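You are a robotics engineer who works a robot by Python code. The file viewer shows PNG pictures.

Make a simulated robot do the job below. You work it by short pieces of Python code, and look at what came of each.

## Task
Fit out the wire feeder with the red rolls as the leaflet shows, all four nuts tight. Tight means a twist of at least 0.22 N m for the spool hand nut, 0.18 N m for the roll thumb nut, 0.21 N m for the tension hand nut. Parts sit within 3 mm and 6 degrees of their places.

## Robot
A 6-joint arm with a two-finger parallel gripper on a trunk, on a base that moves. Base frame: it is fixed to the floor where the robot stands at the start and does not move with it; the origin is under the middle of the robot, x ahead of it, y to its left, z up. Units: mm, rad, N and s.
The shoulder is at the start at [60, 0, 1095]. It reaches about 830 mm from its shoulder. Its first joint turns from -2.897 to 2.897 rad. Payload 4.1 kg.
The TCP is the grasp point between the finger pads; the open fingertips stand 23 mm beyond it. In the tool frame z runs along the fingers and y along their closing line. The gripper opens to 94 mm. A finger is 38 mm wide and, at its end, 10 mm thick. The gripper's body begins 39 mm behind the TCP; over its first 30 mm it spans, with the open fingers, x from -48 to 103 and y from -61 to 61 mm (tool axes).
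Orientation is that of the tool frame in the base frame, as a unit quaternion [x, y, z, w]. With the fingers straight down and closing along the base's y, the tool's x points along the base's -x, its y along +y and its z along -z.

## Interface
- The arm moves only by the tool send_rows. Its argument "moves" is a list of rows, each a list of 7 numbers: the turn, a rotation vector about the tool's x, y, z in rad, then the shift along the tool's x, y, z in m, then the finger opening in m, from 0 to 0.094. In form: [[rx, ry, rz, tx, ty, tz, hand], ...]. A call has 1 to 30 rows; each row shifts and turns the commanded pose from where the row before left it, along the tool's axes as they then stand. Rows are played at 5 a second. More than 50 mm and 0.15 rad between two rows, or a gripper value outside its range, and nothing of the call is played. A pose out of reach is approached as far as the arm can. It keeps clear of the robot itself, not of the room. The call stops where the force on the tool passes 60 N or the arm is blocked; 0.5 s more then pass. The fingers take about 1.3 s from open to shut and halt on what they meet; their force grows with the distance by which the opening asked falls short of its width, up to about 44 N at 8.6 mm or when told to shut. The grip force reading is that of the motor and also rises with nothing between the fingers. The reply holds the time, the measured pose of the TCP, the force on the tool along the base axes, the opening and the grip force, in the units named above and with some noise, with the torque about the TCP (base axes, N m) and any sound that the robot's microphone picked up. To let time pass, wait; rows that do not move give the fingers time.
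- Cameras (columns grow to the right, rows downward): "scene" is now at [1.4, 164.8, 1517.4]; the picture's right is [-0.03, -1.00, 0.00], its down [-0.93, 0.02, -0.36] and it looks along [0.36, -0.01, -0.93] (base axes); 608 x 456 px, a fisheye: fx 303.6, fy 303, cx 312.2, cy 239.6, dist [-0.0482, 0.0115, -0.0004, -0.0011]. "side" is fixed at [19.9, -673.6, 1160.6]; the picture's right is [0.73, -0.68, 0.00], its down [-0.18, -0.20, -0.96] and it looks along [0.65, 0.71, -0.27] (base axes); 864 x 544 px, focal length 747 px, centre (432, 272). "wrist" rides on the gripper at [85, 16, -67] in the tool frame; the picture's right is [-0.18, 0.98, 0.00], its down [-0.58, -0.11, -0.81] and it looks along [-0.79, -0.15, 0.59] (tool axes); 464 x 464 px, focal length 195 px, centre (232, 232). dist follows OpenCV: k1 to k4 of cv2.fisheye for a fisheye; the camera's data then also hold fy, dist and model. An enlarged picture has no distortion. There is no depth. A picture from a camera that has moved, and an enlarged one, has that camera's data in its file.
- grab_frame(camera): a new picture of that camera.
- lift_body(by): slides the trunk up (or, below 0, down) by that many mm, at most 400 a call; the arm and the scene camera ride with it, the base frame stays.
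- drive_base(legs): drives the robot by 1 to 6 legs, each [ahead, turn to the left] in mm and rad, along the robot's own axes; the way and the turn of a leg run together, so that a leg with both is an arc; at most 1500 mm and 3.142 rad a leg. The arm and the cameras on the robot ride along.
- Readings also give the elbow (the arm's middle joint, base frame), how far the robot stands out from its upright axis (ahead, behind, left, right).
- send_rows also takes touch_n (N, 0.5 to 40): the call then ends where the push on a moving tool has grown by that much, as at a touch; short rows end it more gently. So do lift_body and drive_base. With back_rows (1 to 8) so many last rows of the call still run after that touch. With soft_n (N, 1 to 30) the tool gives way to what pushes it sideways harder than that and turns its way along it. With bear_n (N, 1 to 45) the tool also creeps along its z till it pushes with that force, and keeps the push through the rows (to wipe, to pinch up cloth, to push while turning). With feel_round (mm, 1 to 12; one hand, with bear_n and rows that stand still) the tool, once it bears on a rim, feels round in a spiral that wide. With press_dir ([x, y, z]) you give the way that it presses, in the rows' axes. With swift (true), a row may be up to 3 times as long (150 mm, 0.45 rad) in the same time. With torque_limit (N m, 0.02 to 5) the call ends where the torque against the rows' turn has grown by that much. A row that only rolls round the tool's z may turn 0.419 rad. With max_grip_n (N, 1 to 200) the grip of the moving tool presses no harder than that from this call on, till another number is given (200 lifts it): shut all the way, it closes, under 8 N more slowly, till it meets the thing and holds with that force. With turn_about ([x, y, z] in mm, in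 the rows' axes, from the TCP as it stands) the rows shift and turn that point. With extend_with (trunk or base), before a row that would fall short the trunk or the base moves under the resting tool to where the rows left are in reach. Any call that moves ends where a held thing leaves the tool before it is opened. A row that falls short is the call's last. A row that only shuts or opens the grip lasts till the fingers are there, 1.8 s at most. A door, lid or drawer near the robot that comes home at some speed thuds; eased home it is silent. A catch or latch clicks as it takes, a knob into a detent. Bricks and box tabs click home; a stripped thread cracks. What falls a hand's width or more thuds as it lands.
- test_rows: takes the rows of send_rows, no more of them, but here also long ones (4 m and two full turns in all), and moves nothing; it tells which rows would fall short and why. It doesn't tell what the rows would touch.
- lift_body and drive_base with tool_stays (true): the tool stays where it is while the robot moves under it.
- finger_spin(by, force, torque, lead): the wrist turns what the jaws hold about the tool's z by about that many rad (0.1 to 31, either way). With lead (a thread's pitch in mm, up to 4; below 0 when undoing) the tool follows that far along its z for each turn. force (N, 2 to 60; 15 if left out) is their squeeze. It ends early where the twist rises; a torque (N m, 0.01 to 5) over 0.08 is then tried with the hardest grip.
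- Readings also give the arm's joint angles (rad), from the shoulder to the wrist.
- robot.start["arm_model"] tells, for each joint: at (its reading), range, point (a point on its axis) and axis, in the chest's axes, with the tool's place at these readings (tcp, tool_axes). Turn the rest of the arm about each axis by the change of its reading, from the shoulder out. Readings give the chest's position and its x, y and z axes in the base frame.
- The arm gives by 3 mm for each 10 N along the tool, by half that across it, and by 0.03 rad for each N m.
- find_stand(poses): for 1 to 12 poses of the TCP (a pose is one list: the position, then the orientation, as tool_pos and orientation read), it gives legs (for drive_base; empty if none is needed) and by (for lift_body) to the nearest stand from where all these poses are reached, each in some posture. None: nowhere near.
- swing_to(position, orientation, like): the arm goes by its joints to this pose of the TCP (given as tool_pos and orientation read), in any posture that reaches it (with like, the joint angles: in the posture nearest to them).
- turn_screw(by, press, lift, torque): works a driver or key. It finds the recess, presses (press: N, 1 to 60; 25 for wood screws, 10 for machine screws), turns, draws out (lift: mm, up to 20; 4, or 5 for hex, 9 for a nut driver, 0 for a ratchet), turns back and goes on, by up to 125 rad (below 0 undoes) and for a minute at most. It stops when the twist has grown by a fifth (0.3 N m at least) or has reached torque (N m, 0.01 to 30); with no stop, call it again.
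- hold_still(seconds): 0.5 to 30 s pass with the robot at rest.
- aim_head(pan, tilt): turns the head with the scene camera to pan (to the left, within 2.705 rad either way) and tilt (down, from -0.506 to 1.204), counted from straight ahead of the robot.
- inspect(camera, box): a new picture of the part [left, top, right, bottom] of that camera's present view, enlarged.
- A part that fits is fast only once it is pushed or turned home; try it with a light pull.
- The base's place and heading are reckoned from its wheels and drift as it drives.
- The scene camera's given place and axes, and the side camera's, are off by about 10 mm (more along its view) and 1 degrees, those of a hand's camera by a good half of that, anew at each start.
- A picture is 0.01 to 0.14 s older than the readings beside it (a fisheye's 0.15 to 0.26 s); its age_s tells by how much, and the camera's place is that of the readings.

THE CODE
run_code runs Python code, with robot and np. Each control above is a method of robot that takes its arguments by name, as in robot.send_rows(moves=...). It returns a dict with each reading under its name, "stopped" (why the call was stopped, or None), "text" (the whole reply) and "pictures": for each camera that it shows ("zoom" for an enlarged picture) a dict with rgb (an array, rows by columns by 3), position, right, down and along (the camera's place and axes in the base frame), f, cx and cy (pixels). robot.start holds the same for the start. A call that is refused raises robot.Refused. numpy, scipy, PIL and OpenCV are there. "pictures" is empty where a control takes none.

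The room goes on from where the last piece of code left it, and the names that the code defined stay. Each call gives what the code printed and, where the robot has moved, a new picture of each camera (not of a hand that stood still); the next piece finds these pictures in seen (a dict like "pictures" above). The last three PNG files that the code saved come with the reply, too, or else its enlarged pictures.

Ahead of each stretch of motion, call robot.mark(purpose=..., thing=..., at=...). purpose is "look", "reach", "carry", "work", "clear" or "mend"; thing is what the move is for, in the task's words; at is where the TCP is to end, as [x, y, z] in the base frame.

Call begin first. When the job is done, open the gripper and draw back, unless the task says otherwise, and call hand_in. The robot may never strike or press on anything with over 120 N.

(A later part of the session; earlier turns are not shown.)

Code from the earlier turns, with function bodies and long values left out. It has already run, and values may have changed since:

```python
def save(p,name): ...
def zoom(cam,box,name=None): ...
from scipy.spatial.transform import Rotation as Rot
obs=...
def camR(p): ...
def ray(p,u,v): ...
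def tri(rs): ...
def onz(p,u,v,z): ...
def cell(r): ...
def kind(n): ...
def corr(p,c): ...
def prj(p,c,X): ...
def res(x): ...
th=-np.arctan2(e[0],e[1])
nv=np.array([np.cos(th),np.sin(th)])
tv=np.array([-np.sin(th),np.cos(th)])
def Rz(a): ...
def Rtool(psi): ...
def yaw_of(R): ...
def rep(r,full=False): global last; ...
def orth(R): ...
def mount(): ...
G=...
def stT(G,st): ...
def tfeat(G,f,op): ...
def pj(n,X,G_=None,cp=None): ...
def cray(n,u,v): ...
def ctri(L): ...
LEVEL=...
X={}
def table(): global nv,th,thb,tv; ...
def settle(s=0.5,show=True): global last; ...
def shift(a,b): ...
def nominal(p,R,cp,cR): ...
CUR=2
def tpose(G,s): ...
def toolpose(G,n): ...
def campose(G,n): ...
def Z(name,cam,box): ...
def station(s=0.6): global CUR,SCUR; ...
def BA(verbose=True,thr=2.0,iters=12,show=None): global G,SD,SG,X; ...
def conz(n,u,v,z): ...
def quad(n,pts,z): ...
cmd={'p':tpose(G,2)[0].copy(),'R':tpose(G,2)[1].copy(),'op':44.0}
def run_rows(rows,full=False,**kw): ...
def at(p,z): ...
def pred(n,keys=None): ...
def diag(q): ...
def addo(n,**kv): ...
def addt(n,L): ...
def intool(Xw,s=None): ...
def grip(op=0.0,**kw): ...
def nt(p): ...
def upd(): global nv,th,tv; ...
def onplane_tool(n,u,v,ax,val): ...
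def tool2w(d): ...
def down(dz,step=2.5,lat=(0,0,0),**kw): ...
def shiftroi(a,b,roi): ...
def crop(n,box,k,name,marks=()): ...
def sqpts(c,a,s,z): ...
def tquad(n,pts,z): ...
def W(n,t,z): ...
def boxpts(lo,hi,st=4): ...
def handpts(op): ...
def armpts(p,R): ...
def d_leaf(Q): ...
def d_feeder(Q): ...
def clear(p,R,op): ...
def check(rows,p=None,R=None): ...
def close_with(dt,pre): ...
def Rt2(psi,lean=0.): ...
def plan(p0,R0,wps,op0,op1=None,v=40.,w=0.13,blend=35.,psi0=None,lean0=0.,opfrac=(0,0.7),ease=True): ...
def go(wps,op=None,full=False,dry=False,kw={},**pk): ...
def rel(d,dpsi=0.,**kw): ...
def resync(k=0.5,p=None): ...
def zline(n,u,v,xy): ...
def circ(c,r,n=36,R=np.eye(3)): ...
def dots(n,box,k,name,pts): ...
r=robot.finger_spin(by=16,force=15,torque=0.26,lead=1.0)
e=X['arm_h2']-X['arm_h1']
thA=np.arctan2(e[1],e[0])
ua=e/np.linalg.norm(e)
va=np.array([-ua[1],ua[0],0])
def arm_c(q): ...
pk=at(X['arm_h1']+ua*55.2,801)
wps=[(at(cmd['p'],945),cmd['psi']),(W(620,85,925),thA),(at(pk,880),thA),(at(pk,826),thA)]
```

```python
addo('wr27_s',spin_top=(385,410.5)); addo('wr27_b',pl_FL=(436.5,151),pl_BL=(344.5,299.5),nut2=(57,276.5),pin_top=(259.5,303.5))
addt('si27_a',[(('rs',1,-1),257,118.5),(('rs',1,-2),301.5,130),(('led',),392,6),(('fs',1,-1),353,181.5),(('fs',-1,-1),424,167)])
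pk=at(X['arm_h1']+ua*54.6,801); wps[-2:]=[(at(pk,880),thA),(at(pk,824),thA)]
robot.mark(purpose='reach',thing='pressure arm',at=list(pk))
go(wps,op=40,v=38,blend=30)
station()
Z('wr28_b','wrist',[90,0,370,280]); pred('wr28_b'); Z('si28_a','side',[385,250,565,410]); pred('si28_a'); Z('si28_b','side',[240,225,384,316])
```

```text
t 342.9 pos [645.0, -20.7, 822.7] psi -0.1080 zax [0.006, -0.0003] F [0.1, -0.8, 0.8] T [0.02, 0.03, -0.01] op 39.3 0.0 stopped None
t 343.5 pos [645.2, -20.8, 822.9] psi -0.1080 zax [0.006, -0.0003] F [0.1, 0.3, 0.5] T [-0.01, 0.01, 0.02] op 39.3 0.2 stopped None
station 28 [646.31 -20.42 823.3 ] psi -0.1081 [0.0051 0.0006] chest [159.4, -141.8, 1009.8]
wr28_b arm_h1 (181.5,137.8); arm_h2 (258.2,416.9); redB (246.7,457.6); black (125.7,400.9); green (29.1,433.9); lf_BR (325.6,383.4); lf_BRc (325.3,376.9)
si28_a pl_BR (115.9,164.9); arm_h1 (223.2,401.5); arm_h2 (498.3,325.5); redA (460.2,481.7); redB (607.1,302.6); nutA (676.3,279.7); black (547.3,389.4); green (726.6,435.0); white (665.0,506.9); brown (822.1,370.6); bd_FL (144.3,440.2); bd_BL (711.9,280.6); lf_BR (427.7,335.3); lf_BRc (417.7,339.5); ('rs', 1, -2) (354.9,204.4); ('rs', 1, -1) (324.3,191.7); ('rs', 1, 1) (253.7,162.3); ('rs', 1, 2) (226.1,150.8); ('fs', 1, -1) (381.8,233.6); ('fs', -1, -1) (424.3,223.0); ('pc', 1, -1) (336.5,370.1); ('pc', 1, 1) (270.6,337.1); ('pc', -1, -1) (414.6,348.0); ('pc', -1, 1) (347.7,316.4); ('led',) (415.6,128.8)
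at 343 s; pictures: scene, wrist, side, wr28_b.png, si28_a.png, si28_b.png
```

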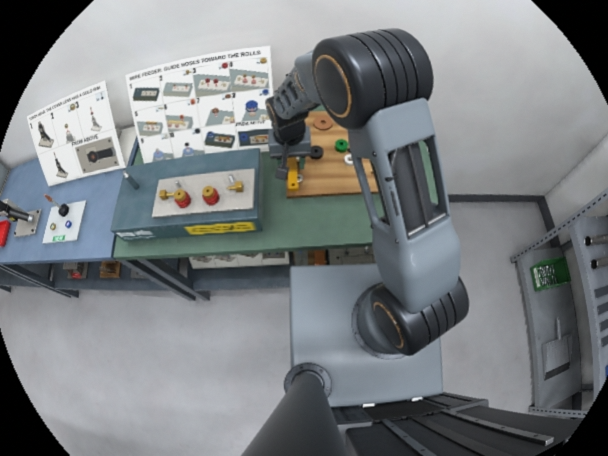

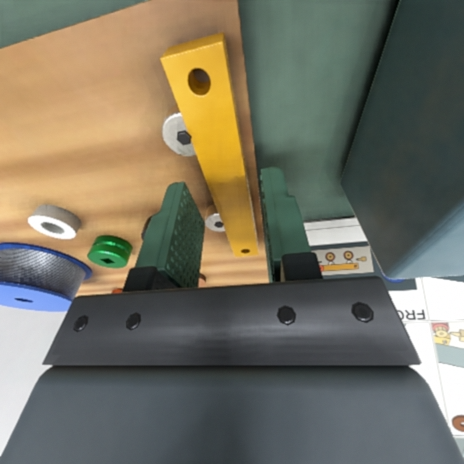

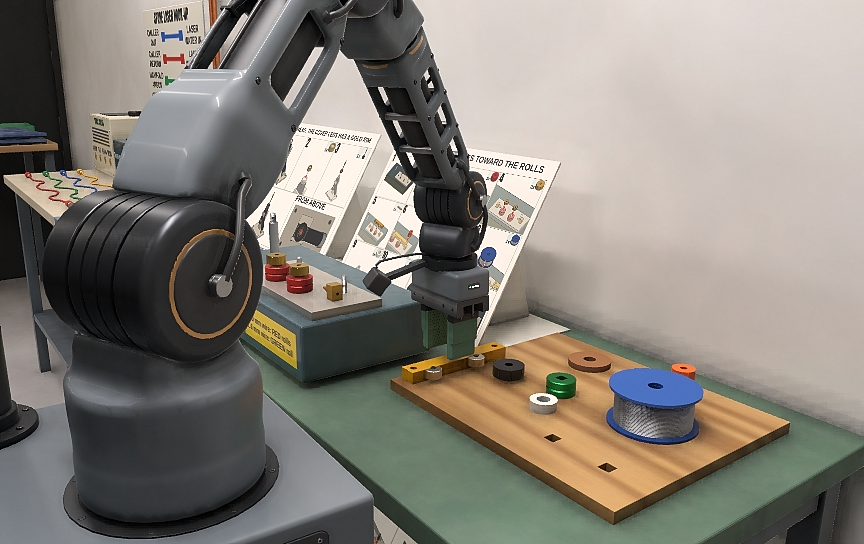

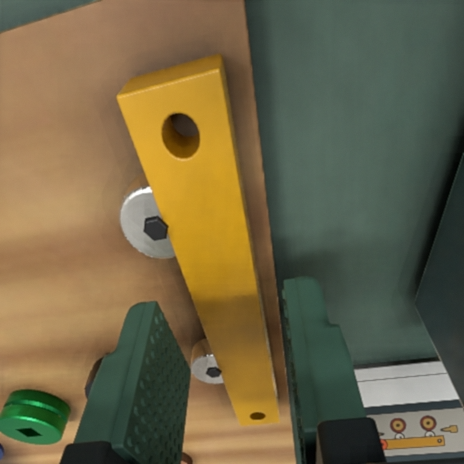

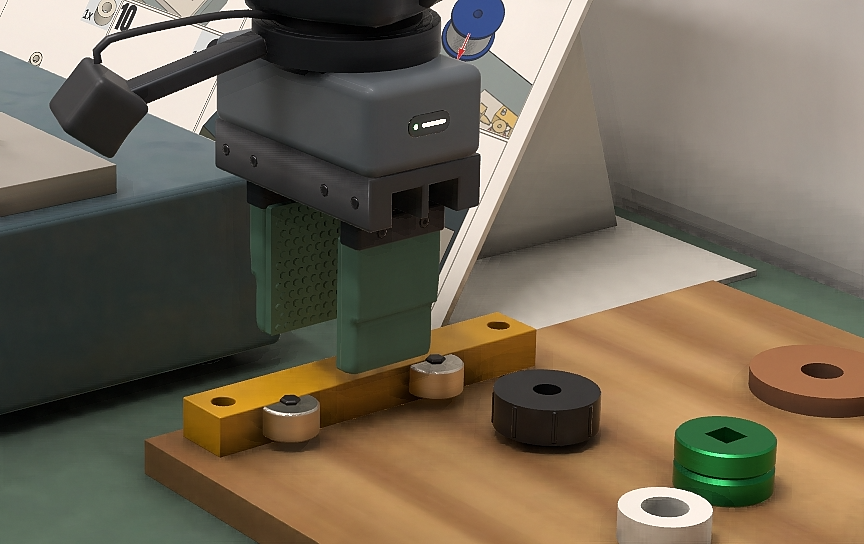

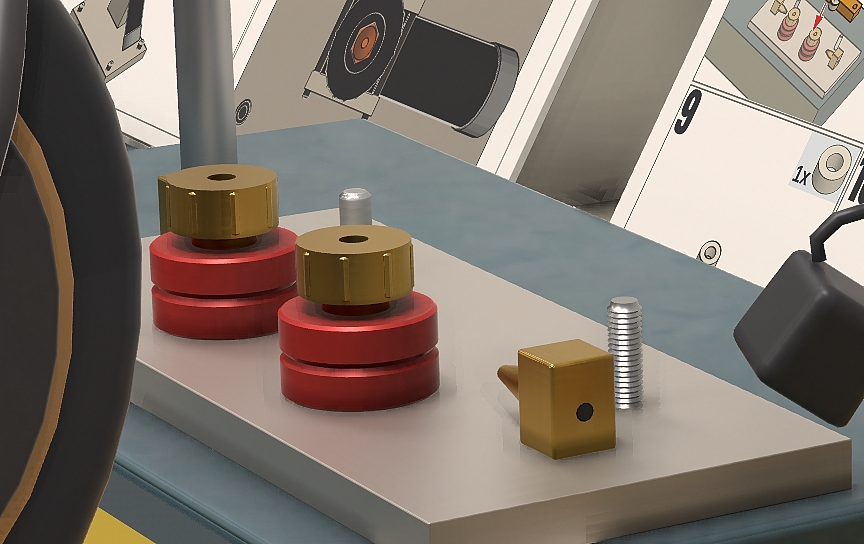

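```python
addo('wr28_b',arm_h1=(181,136),arm_h2=(257.5,416),green=(28.5,433))
addt('si28_a',[(('rs',1,-2),354.5,202.5),(('rs',1,-1),324.5,190),(('rs',1,1),254,160.5),(('rs',1,2),226.5,149),(('led',),415.5,127)])
obs['nut1']=[('si28_b',221.5,177.5),('wr27_c',222.5,346),('wr27_b',222.5,274.5)]
BA(show=['T27','T28'],thr=2.5); upd(); print(X['nut1'],X['sh1_top'],X['nut2'],X['spin_top'],X['pin_top'],X['stud_top'])
print(intool(X['arm_h1']),intool(X['arm_h2']))
e=X['arm_h2']-X['arm_h1']; thA=np.arctan2(e[1],e[0]); ua=e/np.linalg.norm(e); pk=at(X['arm_h1']+ua*54.6,801)
p,R=tpose(G,CUR); cmd.update(p=p.copy(),R=Rot.from_rotvec(Rot.from_matrix(R@Rtool(yaw_of(R)).T).as_rotvec()*0.7).as_matrix()@Rtool(yaw_of(R)),psi=yaw_of(R))
go([(pk,thA)],v=12,op=36)
grip(0)
station(); Z('wr29_a','wrist',[130,40,250,160]); Z('wr29_b','wrist',[200,215,280,295]); Z('si29_a','side',[385,310,529,401]); pred('wr29_a'); pred('wr29_b'); pred('si29_a')
```

```text
it 4 rms 0.5963523755674498 283
T27 [0.6948, 0.5132, 0.2218, -0.0004, 0.0003, 0.0006] +- [0.2251, 0.2494, 0.2212, 0.0009, 0.001, 0.0009]
T28 [0.1575, 0.146, 0.5283, 0.0, 0.0, 0.0] +- [0.2442, 0.2355, 0.2237, 0.0011, 0.0011, 0.001]
cam in tool [ 80.53  18.26 -60.71]
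('bd_FL', 'sc_b1') [2.1, -0.2] 3.3
th -0.1209 tool [646.47 -20.27 823.83] psi -0.1081 zax [0.0051 0.0006] cmd [645.07 -20.7  824.  ] -0.1098
[558.2504 244.2427 892.8661] [558.1866 244.2013 884.0739] [549.9549 174.7193 892.8626] [645.1298 394.5271 920.2891] [605.2366 258.9307 878.2158] [588.4499 124.3479 881.4631]
[56.1663 -0.5546 33.742 ] [-78.7891  -0.8346  34.3828]
t 344.6 pos [643.0, -20.6, 801.5] psi -0.1060 zax [-0.002, 0.0001] F [-0.1, -1.6, 1.3] T [0.01, -0.01, 0.01] op 36.0 0.0 stopped None
t 345.6 pos [642.9, -20.6, 801.4] psi -0.1060 zax [-0.002, 0.0001] F [0.3, -0.1, -0.8] T [0.02, -0.02, 0.0] op 23.4 43.7 stopped None
t 346.2 pos [642.9, -20.6, 801.4] psi -0.1060 zax [-0.002, 0.0001] F [-0.6, -0.6, -0.6] T [-0.02, -0.12, -0.04] op 23.4 44.2 stopped None
station 29 [643.49 -20.61 801.29] psi -0.1064 [-0.0022  0.0016] chest [159.5, -141.8, 1009.8]
wr29_a arm_h1 (260.7,289.9)
wr29_b arm_h2 (275.2,348.6)
si29_a arm_h1 (172.4,347.3); arm_h2 (656.1,213.6); redA (589.1,488.2); redB (847.5,173.3); black (742.2,325.9); bd_FL (33.7,415.3); lf_BR (532.1,230.8); lf_BRc (514.4,238.1); ('rs', 1, -2) (394.7,105.2); ('rs', 1, -1) (341.3,81.5); ('rs', 1, 1) (217.7,26.5); ('rs', 1, 2) (169.3,5.0); ('fs', 1, -1) (417.4,143.9); ('fs', -1, -1) (491.7,125.1); ('pc', 1, -1) (337.8,379.8); ('pc', 1, 1) (267.2,342.4); ('pc', -1, -1) (474.4,340.4); ('pc', -1, 1) (402.7,304.6)
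at 346 s; pictures: scene, wrist, side, wr29_a.png, wr29_b.png, si29_a.png
```

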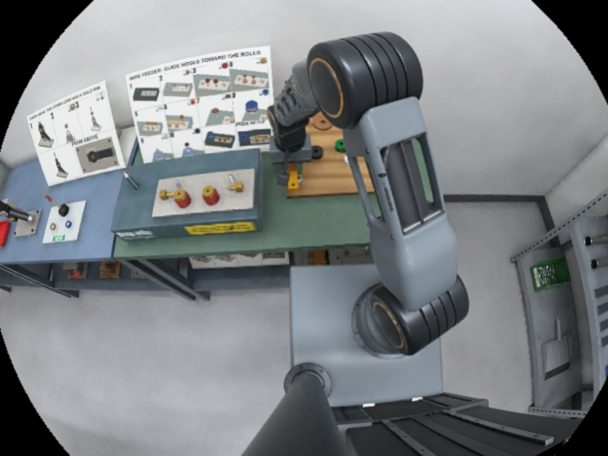

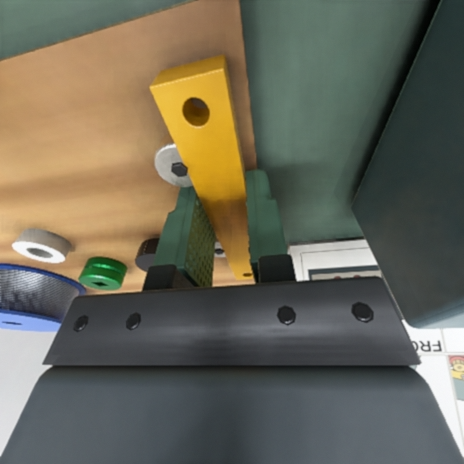

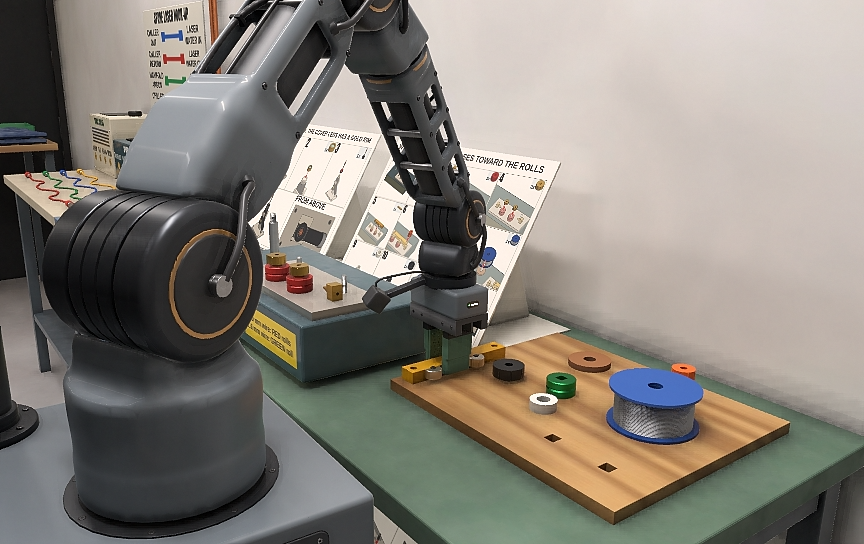

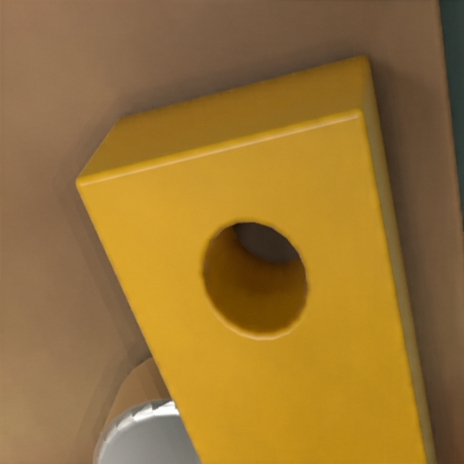

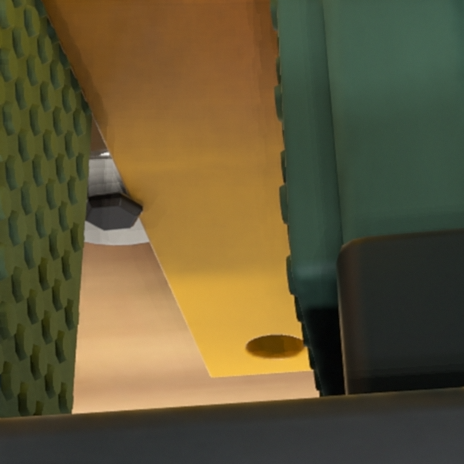

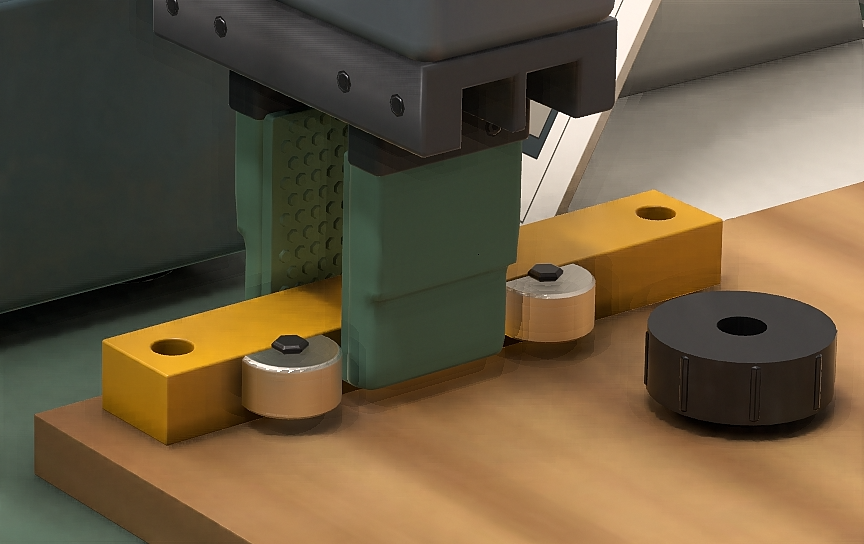

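```python
addt('si29_a',[(('rs',1,-2),397,104.5),(('rs',1,-1),344,81),(('rs',1,1),220.5,26.5)])
obs['h1b']=[('wr29_a',255.5,280.5),('si29_a',172.5,347)]; obs['h2b']=[('wr29_b',275.5,346.3),('si29_a',655.5,213.3)]; X['h1b']=X['arm_h1'].copy(); X['h2b']=X['arm_h2'].copy()
LEVEL[5]=['arm_h1','arm_h2','h1b','h2b']
BA(show=['T29'],thr=2.5); upd(); h1,h2=intool(X['h1b']),intool(X['h2b']); print(h1,h2,np.linalg.norm(h1-h2))
e=X['stud_top']-X['pin_top']; aT=np.arctan2(e[1],e[0]); d=Rtool(0)@(h2-h1); psiP=aT-np.arctan2(d[1],d[0]); print('psi place',psiP,th-np.pi/2)
mid=(X['stud_top']+X['pin_top'])/2; hm=(h1+h2)/2
tgt=at(mid-Rtool(psiP)@hm,881.5+4+27.3); print(tgt,nt(tgt))
wps=[(at(cmd['p'],870),cmd['psi']),(W(610,85,950),-0.55),(at(tgt,950),psiP),(tgt,psiP)]
rows=go(wps,dry=True,v=36,w=0.11,blend=30)
# lowest point of the carried arm against the feeder and its parts
p_,R_=cmd['p'].copy(),cmd['R']; A=boxpts((-91,-26,11),(65,12,27.5),5)
for r_ in rows:
    p_=p_+R_@np.array(r_[3:6])*1000; R_=R_@Rot.from_rotvec(r_[:3]).as_matrix(); Q=p_+A@R_.T; print(round(Q[:,2].min()),round((Q@tv).max()),round(float(d_leaf(Q).min())),end=' | ')
```

```text
it 4 rms 0.5905816541738088 290
T29 [0.6539, -0.0959, -0.0182, -0.0002, -0.0002, -0.0001] +- [0.3406, 0.3383, 0.2408, 0.0011, 0.001, 0.0011]
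cam in tool [ 80.52  18.26 -60.7 ]
('bd_FL', 'sc_b1') [2.1, -0.2] 3.3
th -0.1209 tool [644.14 -20.71 801.27] psi -0.1065 zax [-0.0019  0.0014] cmd [645.01 -20.75 801.  ] -0.1102
[53.8819  0.0555 11.4951] [-81.1023  -0.1364  11.2409] 134.9846411869301
psi place -1.6934370005833195 -1.691705461990037
[598.5167 205.1394 912.8   ] [569.4  275.83 912.8 ]
19 {'body': (26.0, 0), 'box': (55.6, 0), 'cam': (43.5, 0), 'fing': (43.8, 18), 'flange': (64.4, 0), 'joint': (102.1, 0), 'link': (70.6, 0)}
every row is in reach
786 70 27 | 812 70 27 | 846 75 38 | 871 88 54 | 890 102 70 | 907 116 86 | 918 133 97 | 922 154 104 | 922 176 110 | 922 198 116 | 922 220 124 | 922 241 134 | 922 261 144 | 922 280 154 | 922 299 165 | 922 317 175 | 918 334 184 | 897 341 178 | 885 341 172 |
at 346 s; pictures: scene, wrist, side
```

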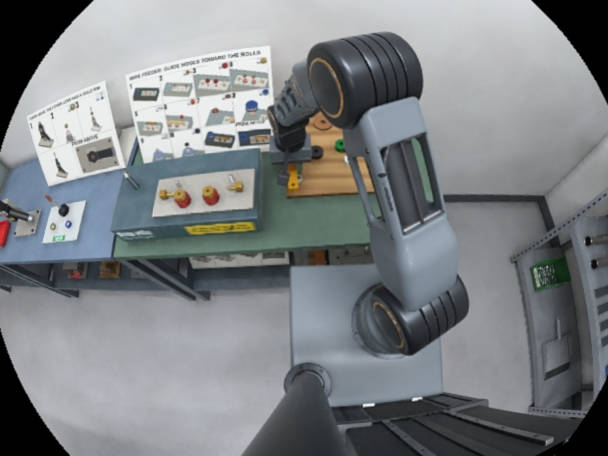

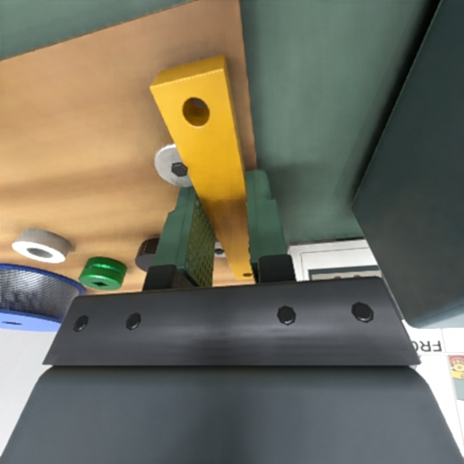

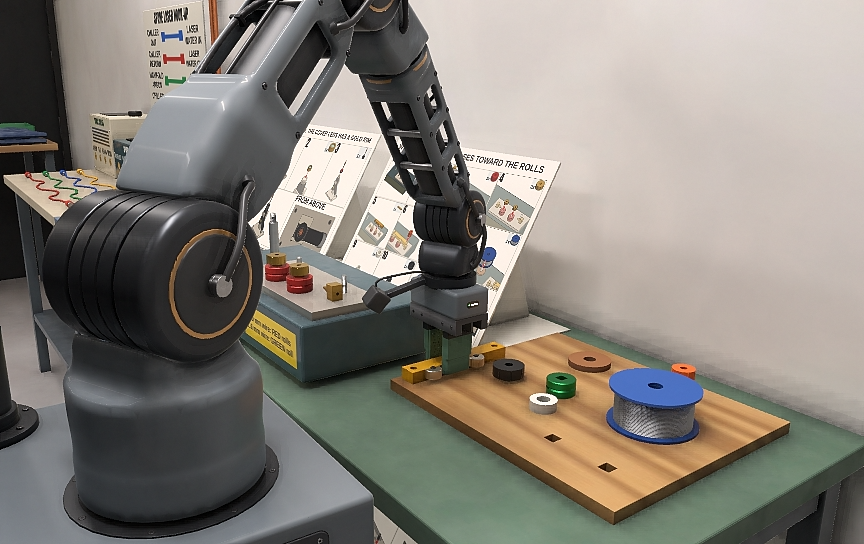

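```python
robot.mark(purpose='carry',thing='pressure arm',at=list(at(tgt,884)))
go(wps,v=36,w=0.11,blend=30)
station()
Z('wr30_b','wrist',[60,0,360,300]); pred('wr30_b'); Z('wr30_a','wrist',[130,40,250,160]); pred('wr30_a'); Z('si30_a','side',[240,205,384,296]); pred('si30_a')
```

```text
t 350.4 pos [597.4, 204.0, 913.3] psi -1.6883 zax [-0.0057, 0.0003] F [-0.7, -0.5, -1.3] T [0.0, -0.01, -0.01] op 23.4 44.0 stopped None
t 351.0 pos [597.4, 204.1, 913.7] psi -1.6868 zax [-0.0056, 0.0003] F [-0.1, 0.1, -2.6] T [0.02, -0.01, -0.02] op 23.4 44.4 stopped None
station 30 [598.41 204.41 913.64] psi -1.6875 [-0.0059 -0.0003] chest [159.5, -141.6, 1009.8]
wr30_b pin_top (221.4,129.1); sh1_top (108.0,238.9); sh2_top (190.7,361.0); stud_top (288.0,392.6); pl_FR (204.8,404.0); pl_BR (332.3,393.2); sock2 (255.4,379.4); arm_h1 (318.0,380.5); arm_h2 (445.4,368.3); redA (337.0,422.9); black (403.8,401.1); green (410.9,424.9); white (373.8,427.0); g1 (346.0,447.8); g2 (345.7,461.7); bd_FL (295.4,362.1); bd_FR (317.0,460.7); lf_BR (447.7,332.8); g1n (344.7,447.2); g2n (344.5,460.6); lf_BRc (441.4,333.2); nut2 (187.9,375.2); nut1 (99.1,254.8); h1b (317.9,380.6); h2b (445.4,368.2)
wr30_a pin_top (282.9,168.1)
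si30_a spin_top (198.1,49.3); pin_top (355.8,313.1); sh1_top (223.1,332.4); sh2_top (355.2,396.1); stud_top (624.1,422.0); pl_BL (346.8,326.5); spin_bot (210.6,312.7); sock1 (203.5,380.9); nut2 (353.8,358.8); nut1 (221.6,296.8); ('rs', -1, -2) (346.9,50.0); ('rs', -1, -1) (417.6,42.3); ('rs', -1, 1) (583.9,24.3); ('rs', -1, 2) (650.0,17.1); ('fs', 1, -1) (327.1,85.5); ('fs', -1, -1) (366.1,99.7); ('pc', 1, -1) (372.8,300.8); ('pc', 1, 1) (465.9,287.4); ('pc', -1, -1) (446.2,333.0); ('pc', -1, 1) (540.7,318.7)
at 351 s; pictures: scene, wrist, side, wr30_b.png, wr30_a.png, si30_a.png
```

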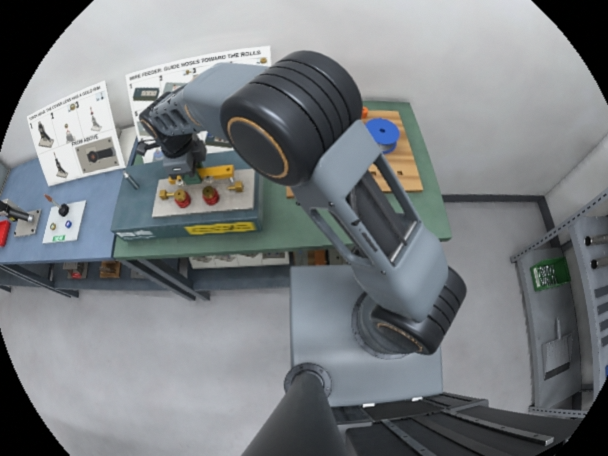

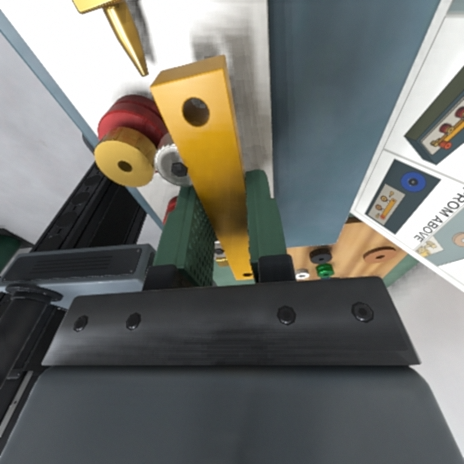

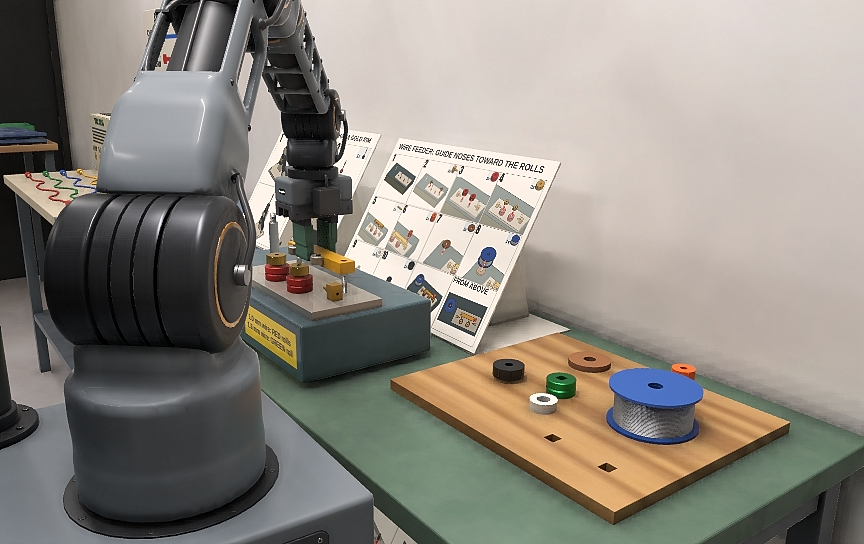

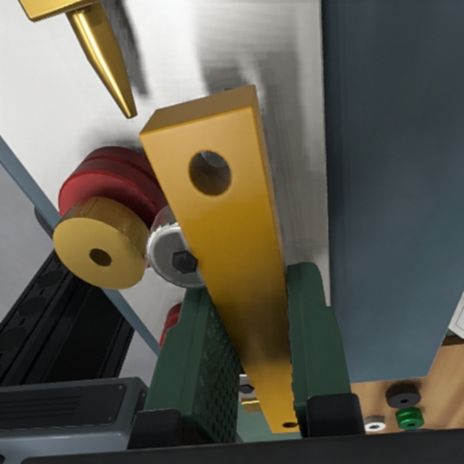

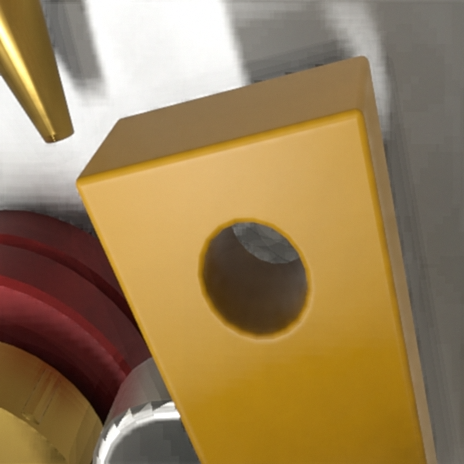

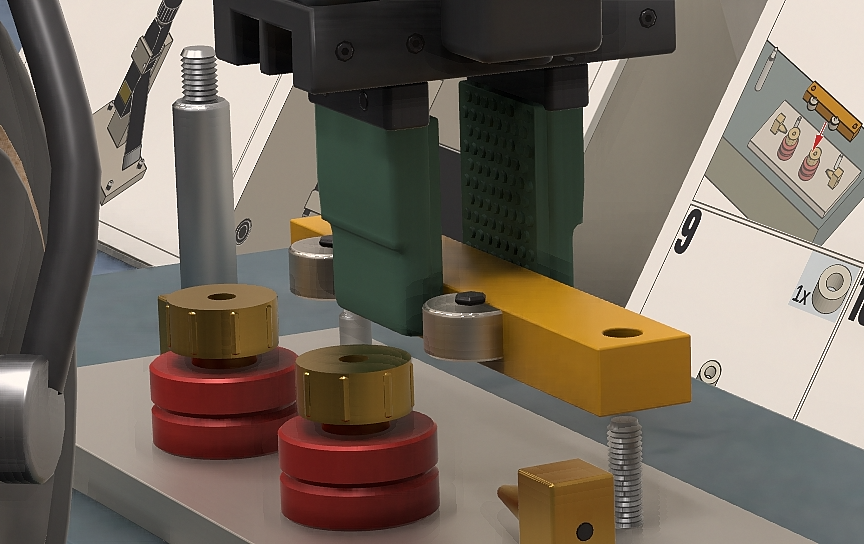

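```python
Z('wr30_c','wrist',[85,120,175,210]); pred('wr30_c',['nut1']); Z('wr30_d','wrist',[285,220,405,300]); pred('wr30_d',['green','white','black','brown']); Z('sc30_a','scene',[155,140,255,215]); pred('sc30_a')
p,R=tpose(G,CUR); print(pj('sc30_a',p+R@h2),pj('sc30_a',p+R@h1),pj('si30_a',p+R@h2))
```

```text
wr30_c nut1 (201.5,230.7)
wr30_d green (157.5,288.9); white (64.7,294.3); black (139.6,229.5); brown (366.7,220.7)
sc30_a pin_top (168.7,339.3); sh1_top (197.8,418.2); sh2_top (363.1,408.9); stud_top (475.1,319.7); pl_FL (20.4,523.5); pl_BL (55.9,320.6); pl_FR (596.7,491.1); pl_BR (598.7,292.6); sock2 (531.0,396.9); sock1 (105.3,420.1); nut2 (355.8,397.9); nut1 (188.6,407.3); ('rs', -1, -2) (271.9,289.7); ('rs', -1, -1) (276.1,251.3); ('rs', -1, 1) (285.9,161.7); ('rs', -1, 2) (289.8,126.3); ('fs', 1, -1) (196.8,292.4); ('fs', -1, -1) (248.4,289.6); ('pc', 1, -1) (236.7,343.8); ('pc', 1, 1) (242.4,295.3); ('pc', -1, -1) (324.5,338.8); ('pc', -1, 1) (328.9,290.4); ('led',) (148.4,271.1)
[463.3418 290.3744] [145.627  308.2484] [624.6336 332.2277]
at 351 s; pictures: wr30_c.png, wr30_d.png, sc30_a.png
```

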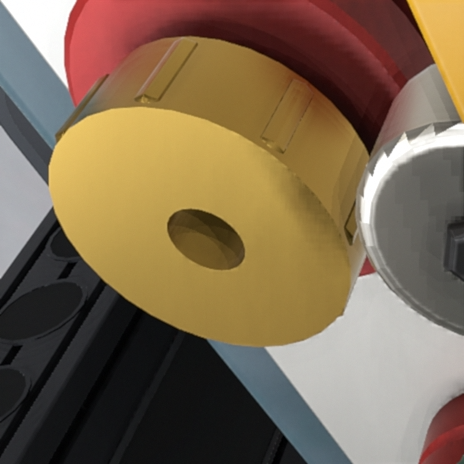

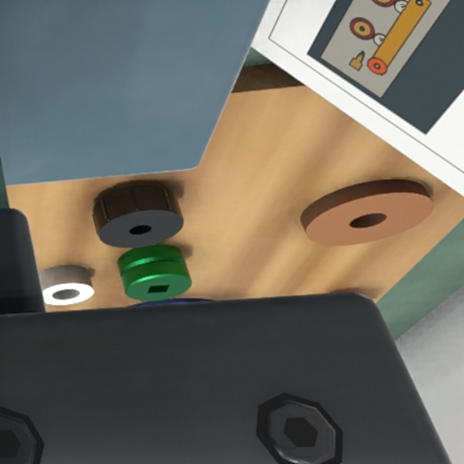

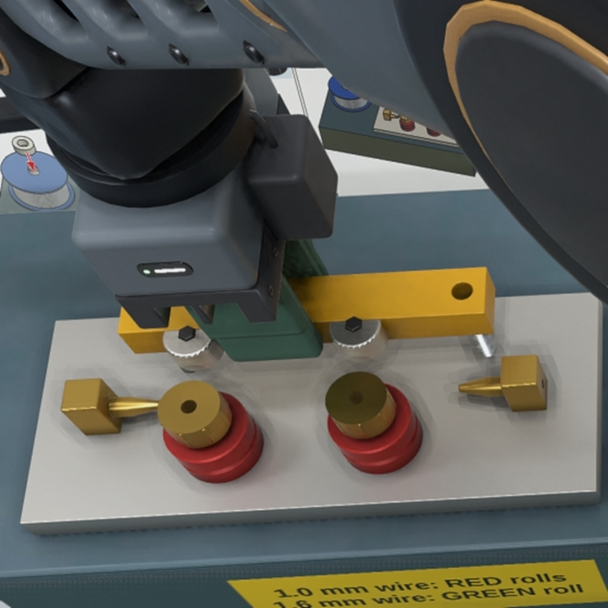

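```python
addt('si30_a',[(('rs',-1,-2),344.5,50.5),(('rs',-1,-1),415,43),(('rs',-1,2),647.5,17.5)]); addt('sc30_a',[(('led',),146.5,271.5)])
addo('wr30_c',nut1=(206,239.3)); addo('wr30_d',green=(158.5,289),white=(65.7,294.3),black=(140.5,229.5),brown=(368,221))
addo('sc30_a',nut1=(188.5,407),nut2=(355.8,397.8),pl_FL=(20.5,523.5),pl_BL=(55.5,320.5))
obs['h2c']=[('si30_a',623,332.7),('sc30_a',462,290.7)]; X['h2c']=p+R@h2
BA(show=['T30'],thr=2.5); upd(); p,R=tpose(G,CUR)
print('h1 -> pin',nt(X['pin_top']-(p+R@h1)),'h2 -> stud',nt(X['stud_top']-(p+R@h2)),'direct',nt(X['stud_top']-X['h2c']))
print('spacing',np.linalg.norm((X['stud_top']-X['pin_top'])[:2]),nt(X['pin_top']),nt(X['stud_top']),nt(X['sh1_top']),nt(X['sh2_top']))
dots('wr30_a',(180,130,340,350),4,'a.png',np.vstack([circ(X['pin_top'],3,24),circ(X['pin_top']-[0,0,1],4,24),circ(p+R@h1,4.5,24)]))
```

```text
it 4 rms 0.5805883076211266 305
T30 [-0.1554, 0.6182, -0.1716, -0.0005, 0.0001, -0.0008] +- [0.2264, 0.2319, 0.2109, 0.0008, 0.0009, 0.0008]
cam in tool [ 80.52  18.27 -60.69]
('spin_top', 'sc2_f1') [-0.4, -1.6] 2.6
('bd_FL', 'sc_b1') [2.1, -0.2] 3.2
th -0.1209 tool [598.26 205.03 913.47] psi -1.6883 zax [-0.006  -0.0008] cmd [598.52 205.14 912.8 ] -1.6934
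h1 -> pin [  0.58   0.41 -23.63] h2 -> stud [ -0.11  -0.19 -20.86] direct [ -0.37  -0.21 -20.79]
spacing 135.5844939217244 [569.54 329.95 878.26] [569.13 194.37 881.49] [524.62 309.67 884.11] [524.78 239.58 884.13]
at 351 s; pictures: a.png
```

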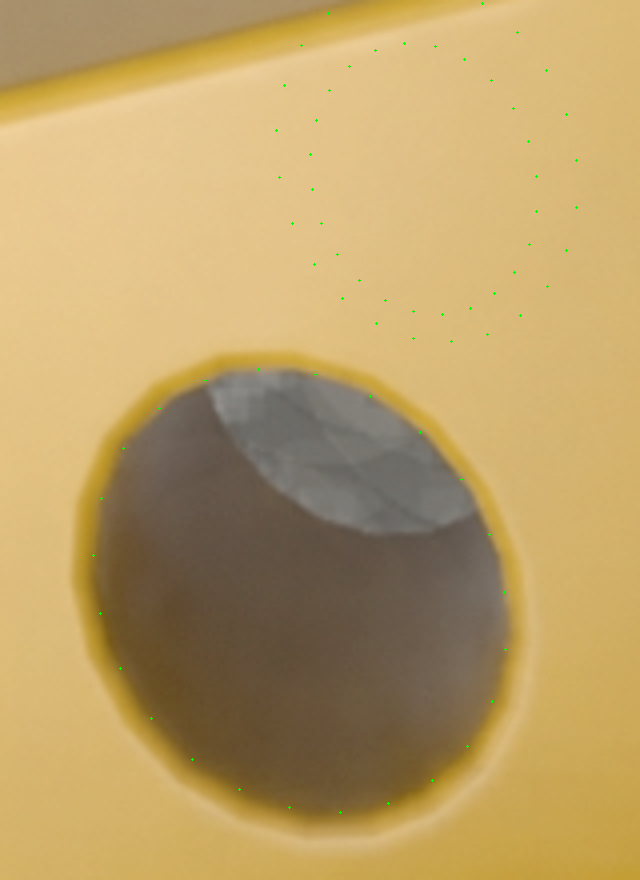

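```python
rel(0.25*nv+0.1*tv+[0,0,-2.5],dpsi=-0.005,v=5,ease=False)
r=down(33,step=1.5,touch_n=10)
station(); Z('si31_a','side',[240,215,384,306]); Z('wr31_b','wrist',[60,0,360,300]); Z('sc31_a','scene',[155,150,255,225])
```

```text
t 351.6 pos [598.0, 205.2, 910.0] psi -1.6996 zax [-0.0043, -0.0011] F [-0.3, -0.4, -2.6] T [0.04, -0.01, 0.03] op 23.4 43.8 stopped None
t 356.6 pos [598.2, 205.8, 885.1] psi -1.6953 zax [-0.0026, 0.003] F [-1.8, 0.1, 0.7] T [0.21, -0.07, 0.04] op 23.4 44.0 stopped stopped in row 22: the force on the tool changed by as much as was asked; the commanded pose now lies on the row's line, as far along as the tool got
time: 356.6
tool_pos: [598.2, 205.8, 885.1]
orientation: [0.75, 0.662, 0.0, -0.002]
wrist_force: [-1.8, 0.1, 0.7]
ft_torque: [0.21, -0.07, 0.04]
opening: 23.4
grip_force: 44.0
joint angles: [-0.913, 0.684, 0.0, 1.513, 0.007, 0.946, 2.447]
elbow: [384.4, 0.9, 1231.8]
joints allow a turn about the tool's z of: [0.524, -5.411]
trunk travel left (down, up): [-440.0, 150.0]
robot x, y, heading: [161.8, -142.2, -0.158]
stands out: [433.0, 258.0, 528.0, 268.0]
chest position: [159.4, -141.7, 1009.7]
chest axes: [[0.9875, -0.1573, 0.0001], [0.1573, 0.9875, -0.0001], [-0.0001, 0.0001, 1.0]]
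head pan, tilt: [-0.024, 1.201]
stopped in row 22: the force on the tool changed by as much as was asked; the commanded pose now lies on the row's line, as far along as the tool got
t 357.2 pos [598.2, 205.8, 885.1] psi -1.6953 zax [-0.0026, 0.003] F [-0.9, 0.6, 0.5] T [0.15, -0.05, 0.02] op 23.3 43.8 stopped None
station 31 [598.78 205.54 884.46] psi -1.6964 [-0.0033  0.0032] chest [159.4, -141.7, 1009.8]
at 357 s; pictures: scene, wrist, side, si31_a.png, wr31_b.png, sc31_a.png
```

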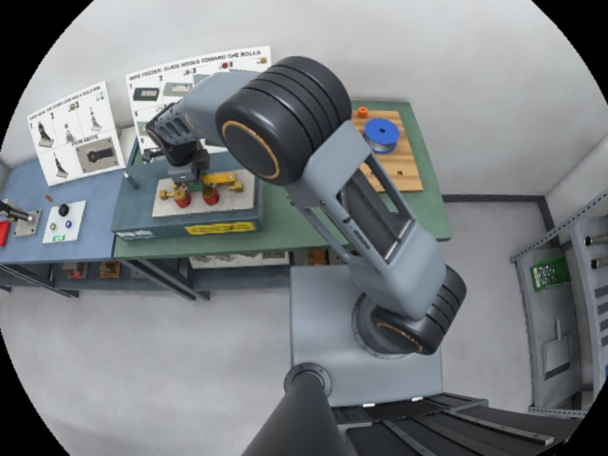

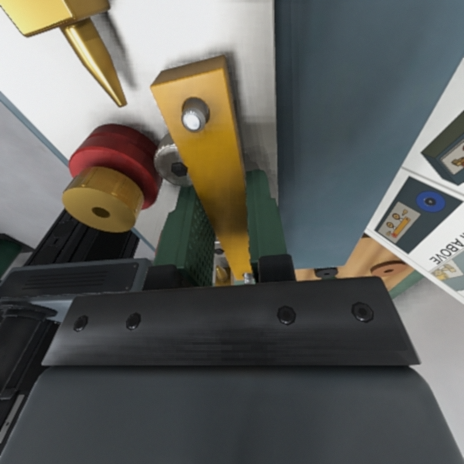

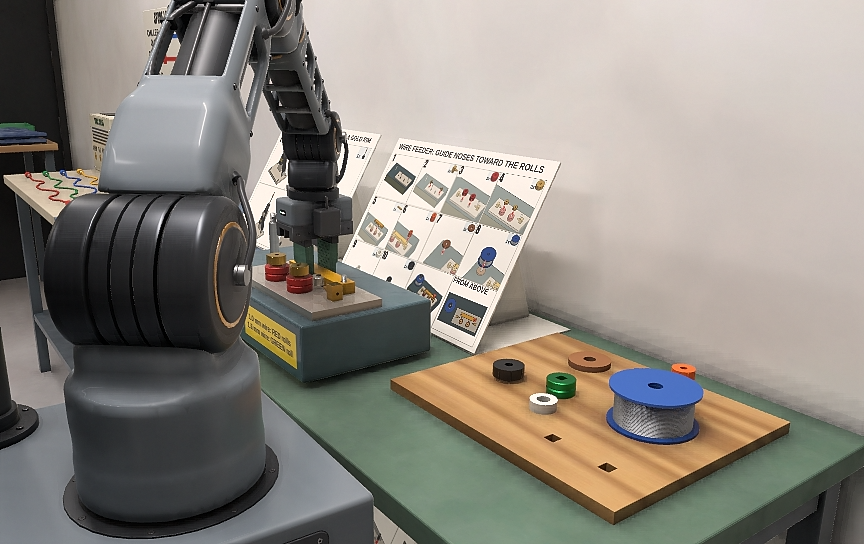

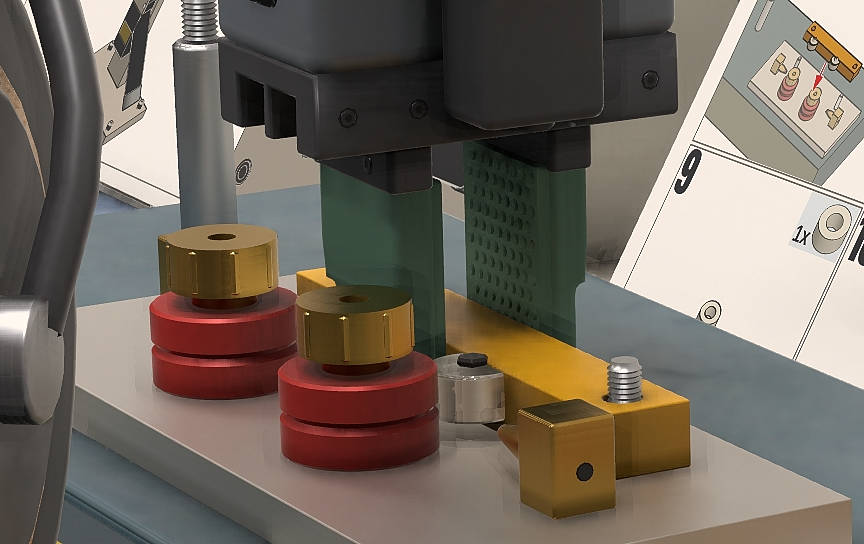

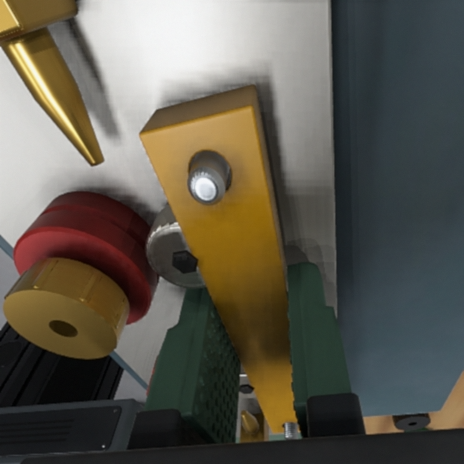

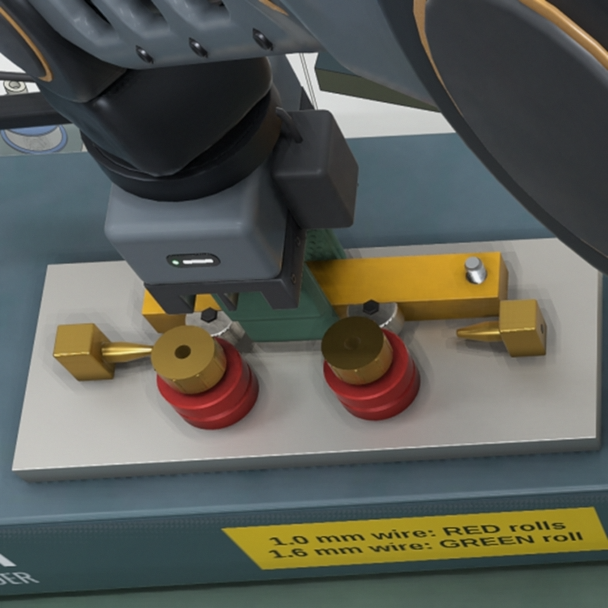

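```python
p,R=tpose(G,CUR); cmd['p'][2]=884.3
robot.mark(purpose='clear',thing='pressure arm',at=list(at(cmd['p'],940)))
grip(30)
po=X['orange']; psiO=-0.25
robot.mark(purpose='reach',thing='tension hand nut',at=list(at(po,810)))
wps=[(at(cmd['p'],942),cmd['psi']),(W(660,30,940),-1.0),(at(po,885),psiO),(at(po,810),psiO)]
go(wps,op=44,dry=True,v=40,blend=30,opfrac=(0.25,0.7))
go(wps,op=44,v=40,blend=30,opfrac=(0.25,0.7))
station()
Z('wr32_c','wrist',[185,165,275,255]); pred('wr32_c'); Z('si32_a','side',[610,260,770,390]); pred('si32_a'); Z('sc32_a','scene',[150,160,255,225])
```

```text
t 358.0 pos [598.1, 205.1, 883.7] psi -1.6953 zax [-0.0026, 0.003] F [1.3, -0.2, -0.2] T [-0.02, 0.01, 0.03] op 30.5 0.1 stopped None
18 {'body': (84.2, 0), 'box': (87.2, 0), 'cam': (97.2, 0), 'fing': (22.2, 0), 'flange': (136.2, 0), 'joint': (152.3, 11), 'link': (131.8, 10)}
every row is in reach
t 362.1 pos [814.4, -258.7, 808.0] psi -0.2467 zax [-0.0015, 0.0042] F [-0.5, 0.0, 0.2] T [0.01, 0.02, 0.0] op 43.8 0.0 stopped None
t 362.7 pos [814.4, -258.5, 808.1] psi -0.2467 zax [0.0005, 0.004] F [-0.8, -0.3, 0.5] T [-0.01, 0.0, -0.04] op 43.8 0.1 stopped None
station 32 [ 814.43 -258.29  808.76] psi -0.2464 [0.0003 0.0027] chest [159.5, -141.8, 1009.8]
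wr32_c orange (217.0,306.6)
si32_a orange (405.6,451.7); brown (12.5,414.2); spool (288.0,526.7); ('rs', 1, -2) (466.2,337.5); ('rs', 1, -1) (416.0,317.2); ('rs', 1, 1) (300.8,270.7); ('rs', 1, 2) (256.1,252.6); ('fs', 1, -1) (495.5,377.9); ('fs', -1, -1) (546.0,365.8); ('pc', 1, 1) (294.2,493.0); ('pc', -1, -1) (505.4,525.2); ('pc', -1, 1) (385.6,469.8); ('led',) (555.3,243.0)
at 363 s; pictures: scene, wrist, side, wr32_c.png, si32_a.png, sc32_a.png
```

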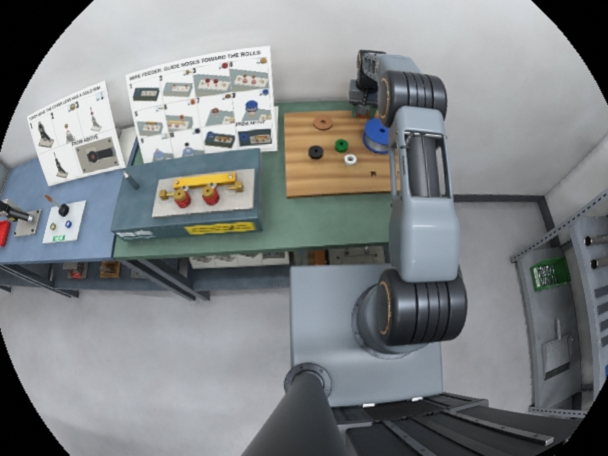

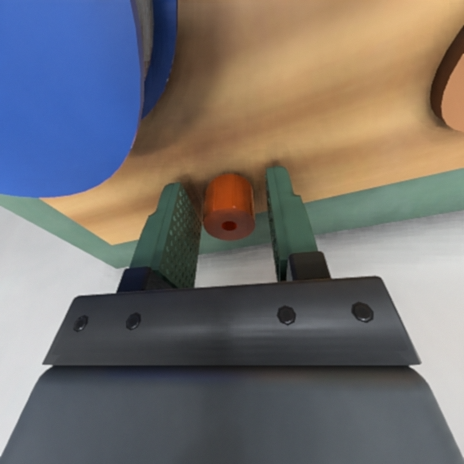

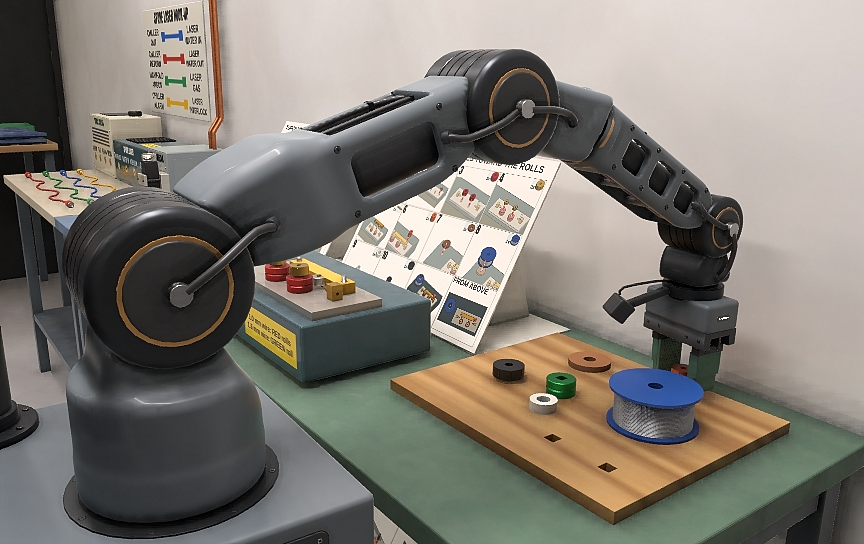

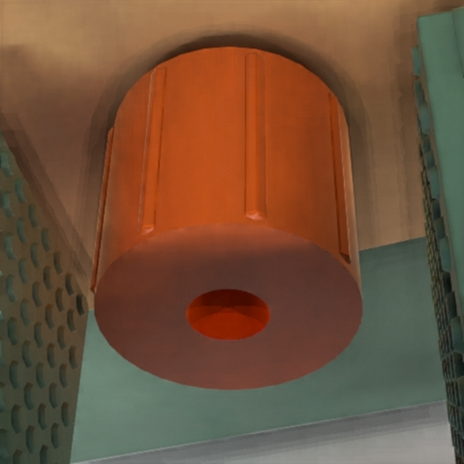

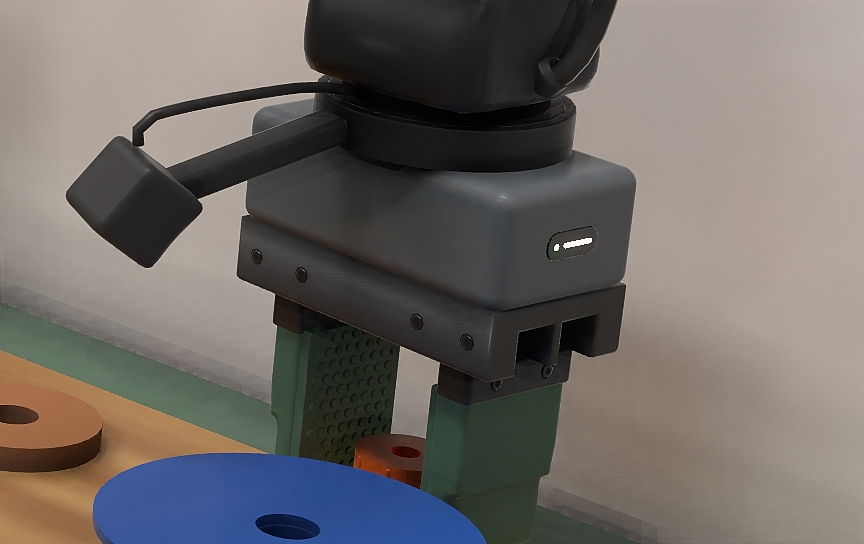

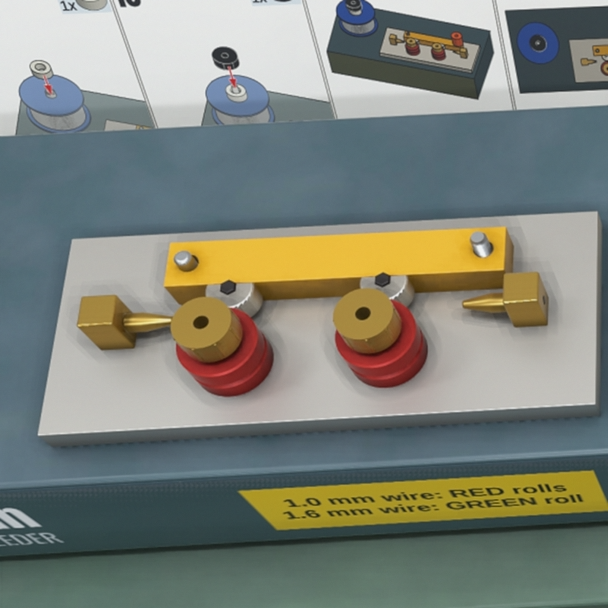

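```python
addo('wr32_c',orange=(228.5,315)); addt('si32_a',[(('rs',1,2),257,256.5),(('rs',1,1),301.5,274.5),(('rs',1,-1),417,321.5),(('rs',1,-2),467,342),(('led',),556.5,247.5)])
addo('sc32_a',stud_top=(477.5,238.7),pin_top=(181,258),nut1=(200.3,322),nut2=(362.7,313.7))
BA(show=['T32'],thr=2.5); upd(); q=intool(X['orange']); print('orange in tool',q,[np.linalg.norm(onplane_tool('wr32_c',u,v,2,q[2])-q).round(2) for u,v in [(94,305),(362,305),(228,224),(228,389),(186,315),(271,315)]])
close_with([q[0],q[1]*0.5,-2.5],38)
station(); Z('wr33_c','wrist',[185,165,275,255])
```

```text
it 4 rms 0.580754921407573 315
T32 [-0.7291, -0.7071, -0.7267, 0.0001, -0.0001, -0.0001] +- [0.337, 0.2806, 0.2372, 0.0011, 0.0012, 0.0011]
cam in tool [ 80.52  18.25 -60.68]
('spin_top', 'sc2_f1') [-0.4, -1.6] 2.7
('bd_FL', 'sc_b1') [2.1, -0.2] 3.3
th -0.1206 tool [ 813.7  -258.99  808.04] psi -0.2465 zax [0.0005 0.0029] cmd [ 813.84 -258.81  810.  ] -0.2500
orange in tool [-0.2188  0.3955  3.8264] [np.float64(13.87), np.float64(13.87), np.float64(13.76), np.float64(13.84), np.float64(4.39), np.float64(4.46)]
t 363.5 pos [813.2, -259.1, 809.3] psi -0.2467 zax [0.0005, 0.004] F [1.4, -0.3, 1.1] T [-0.02, -0.04, 0.0] op 24.9 44.5 stopped None
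t 364.1 pos [813.2, -259.1, 809.3] psi -0.2467 zax [0.0005, 0.004] F [0.2, 0.1, 0.6] T [0.0, 0.0, 0.0] op 24.9 44.2 stopped None
station 33 [ 814.26 -259.25  810.15] psi -0.2468 [-0.      0.0028] chest [159.4, -141.8, 1009.8]
at 364 s; pictures: scene, wrist, side, wr33_c.png
```

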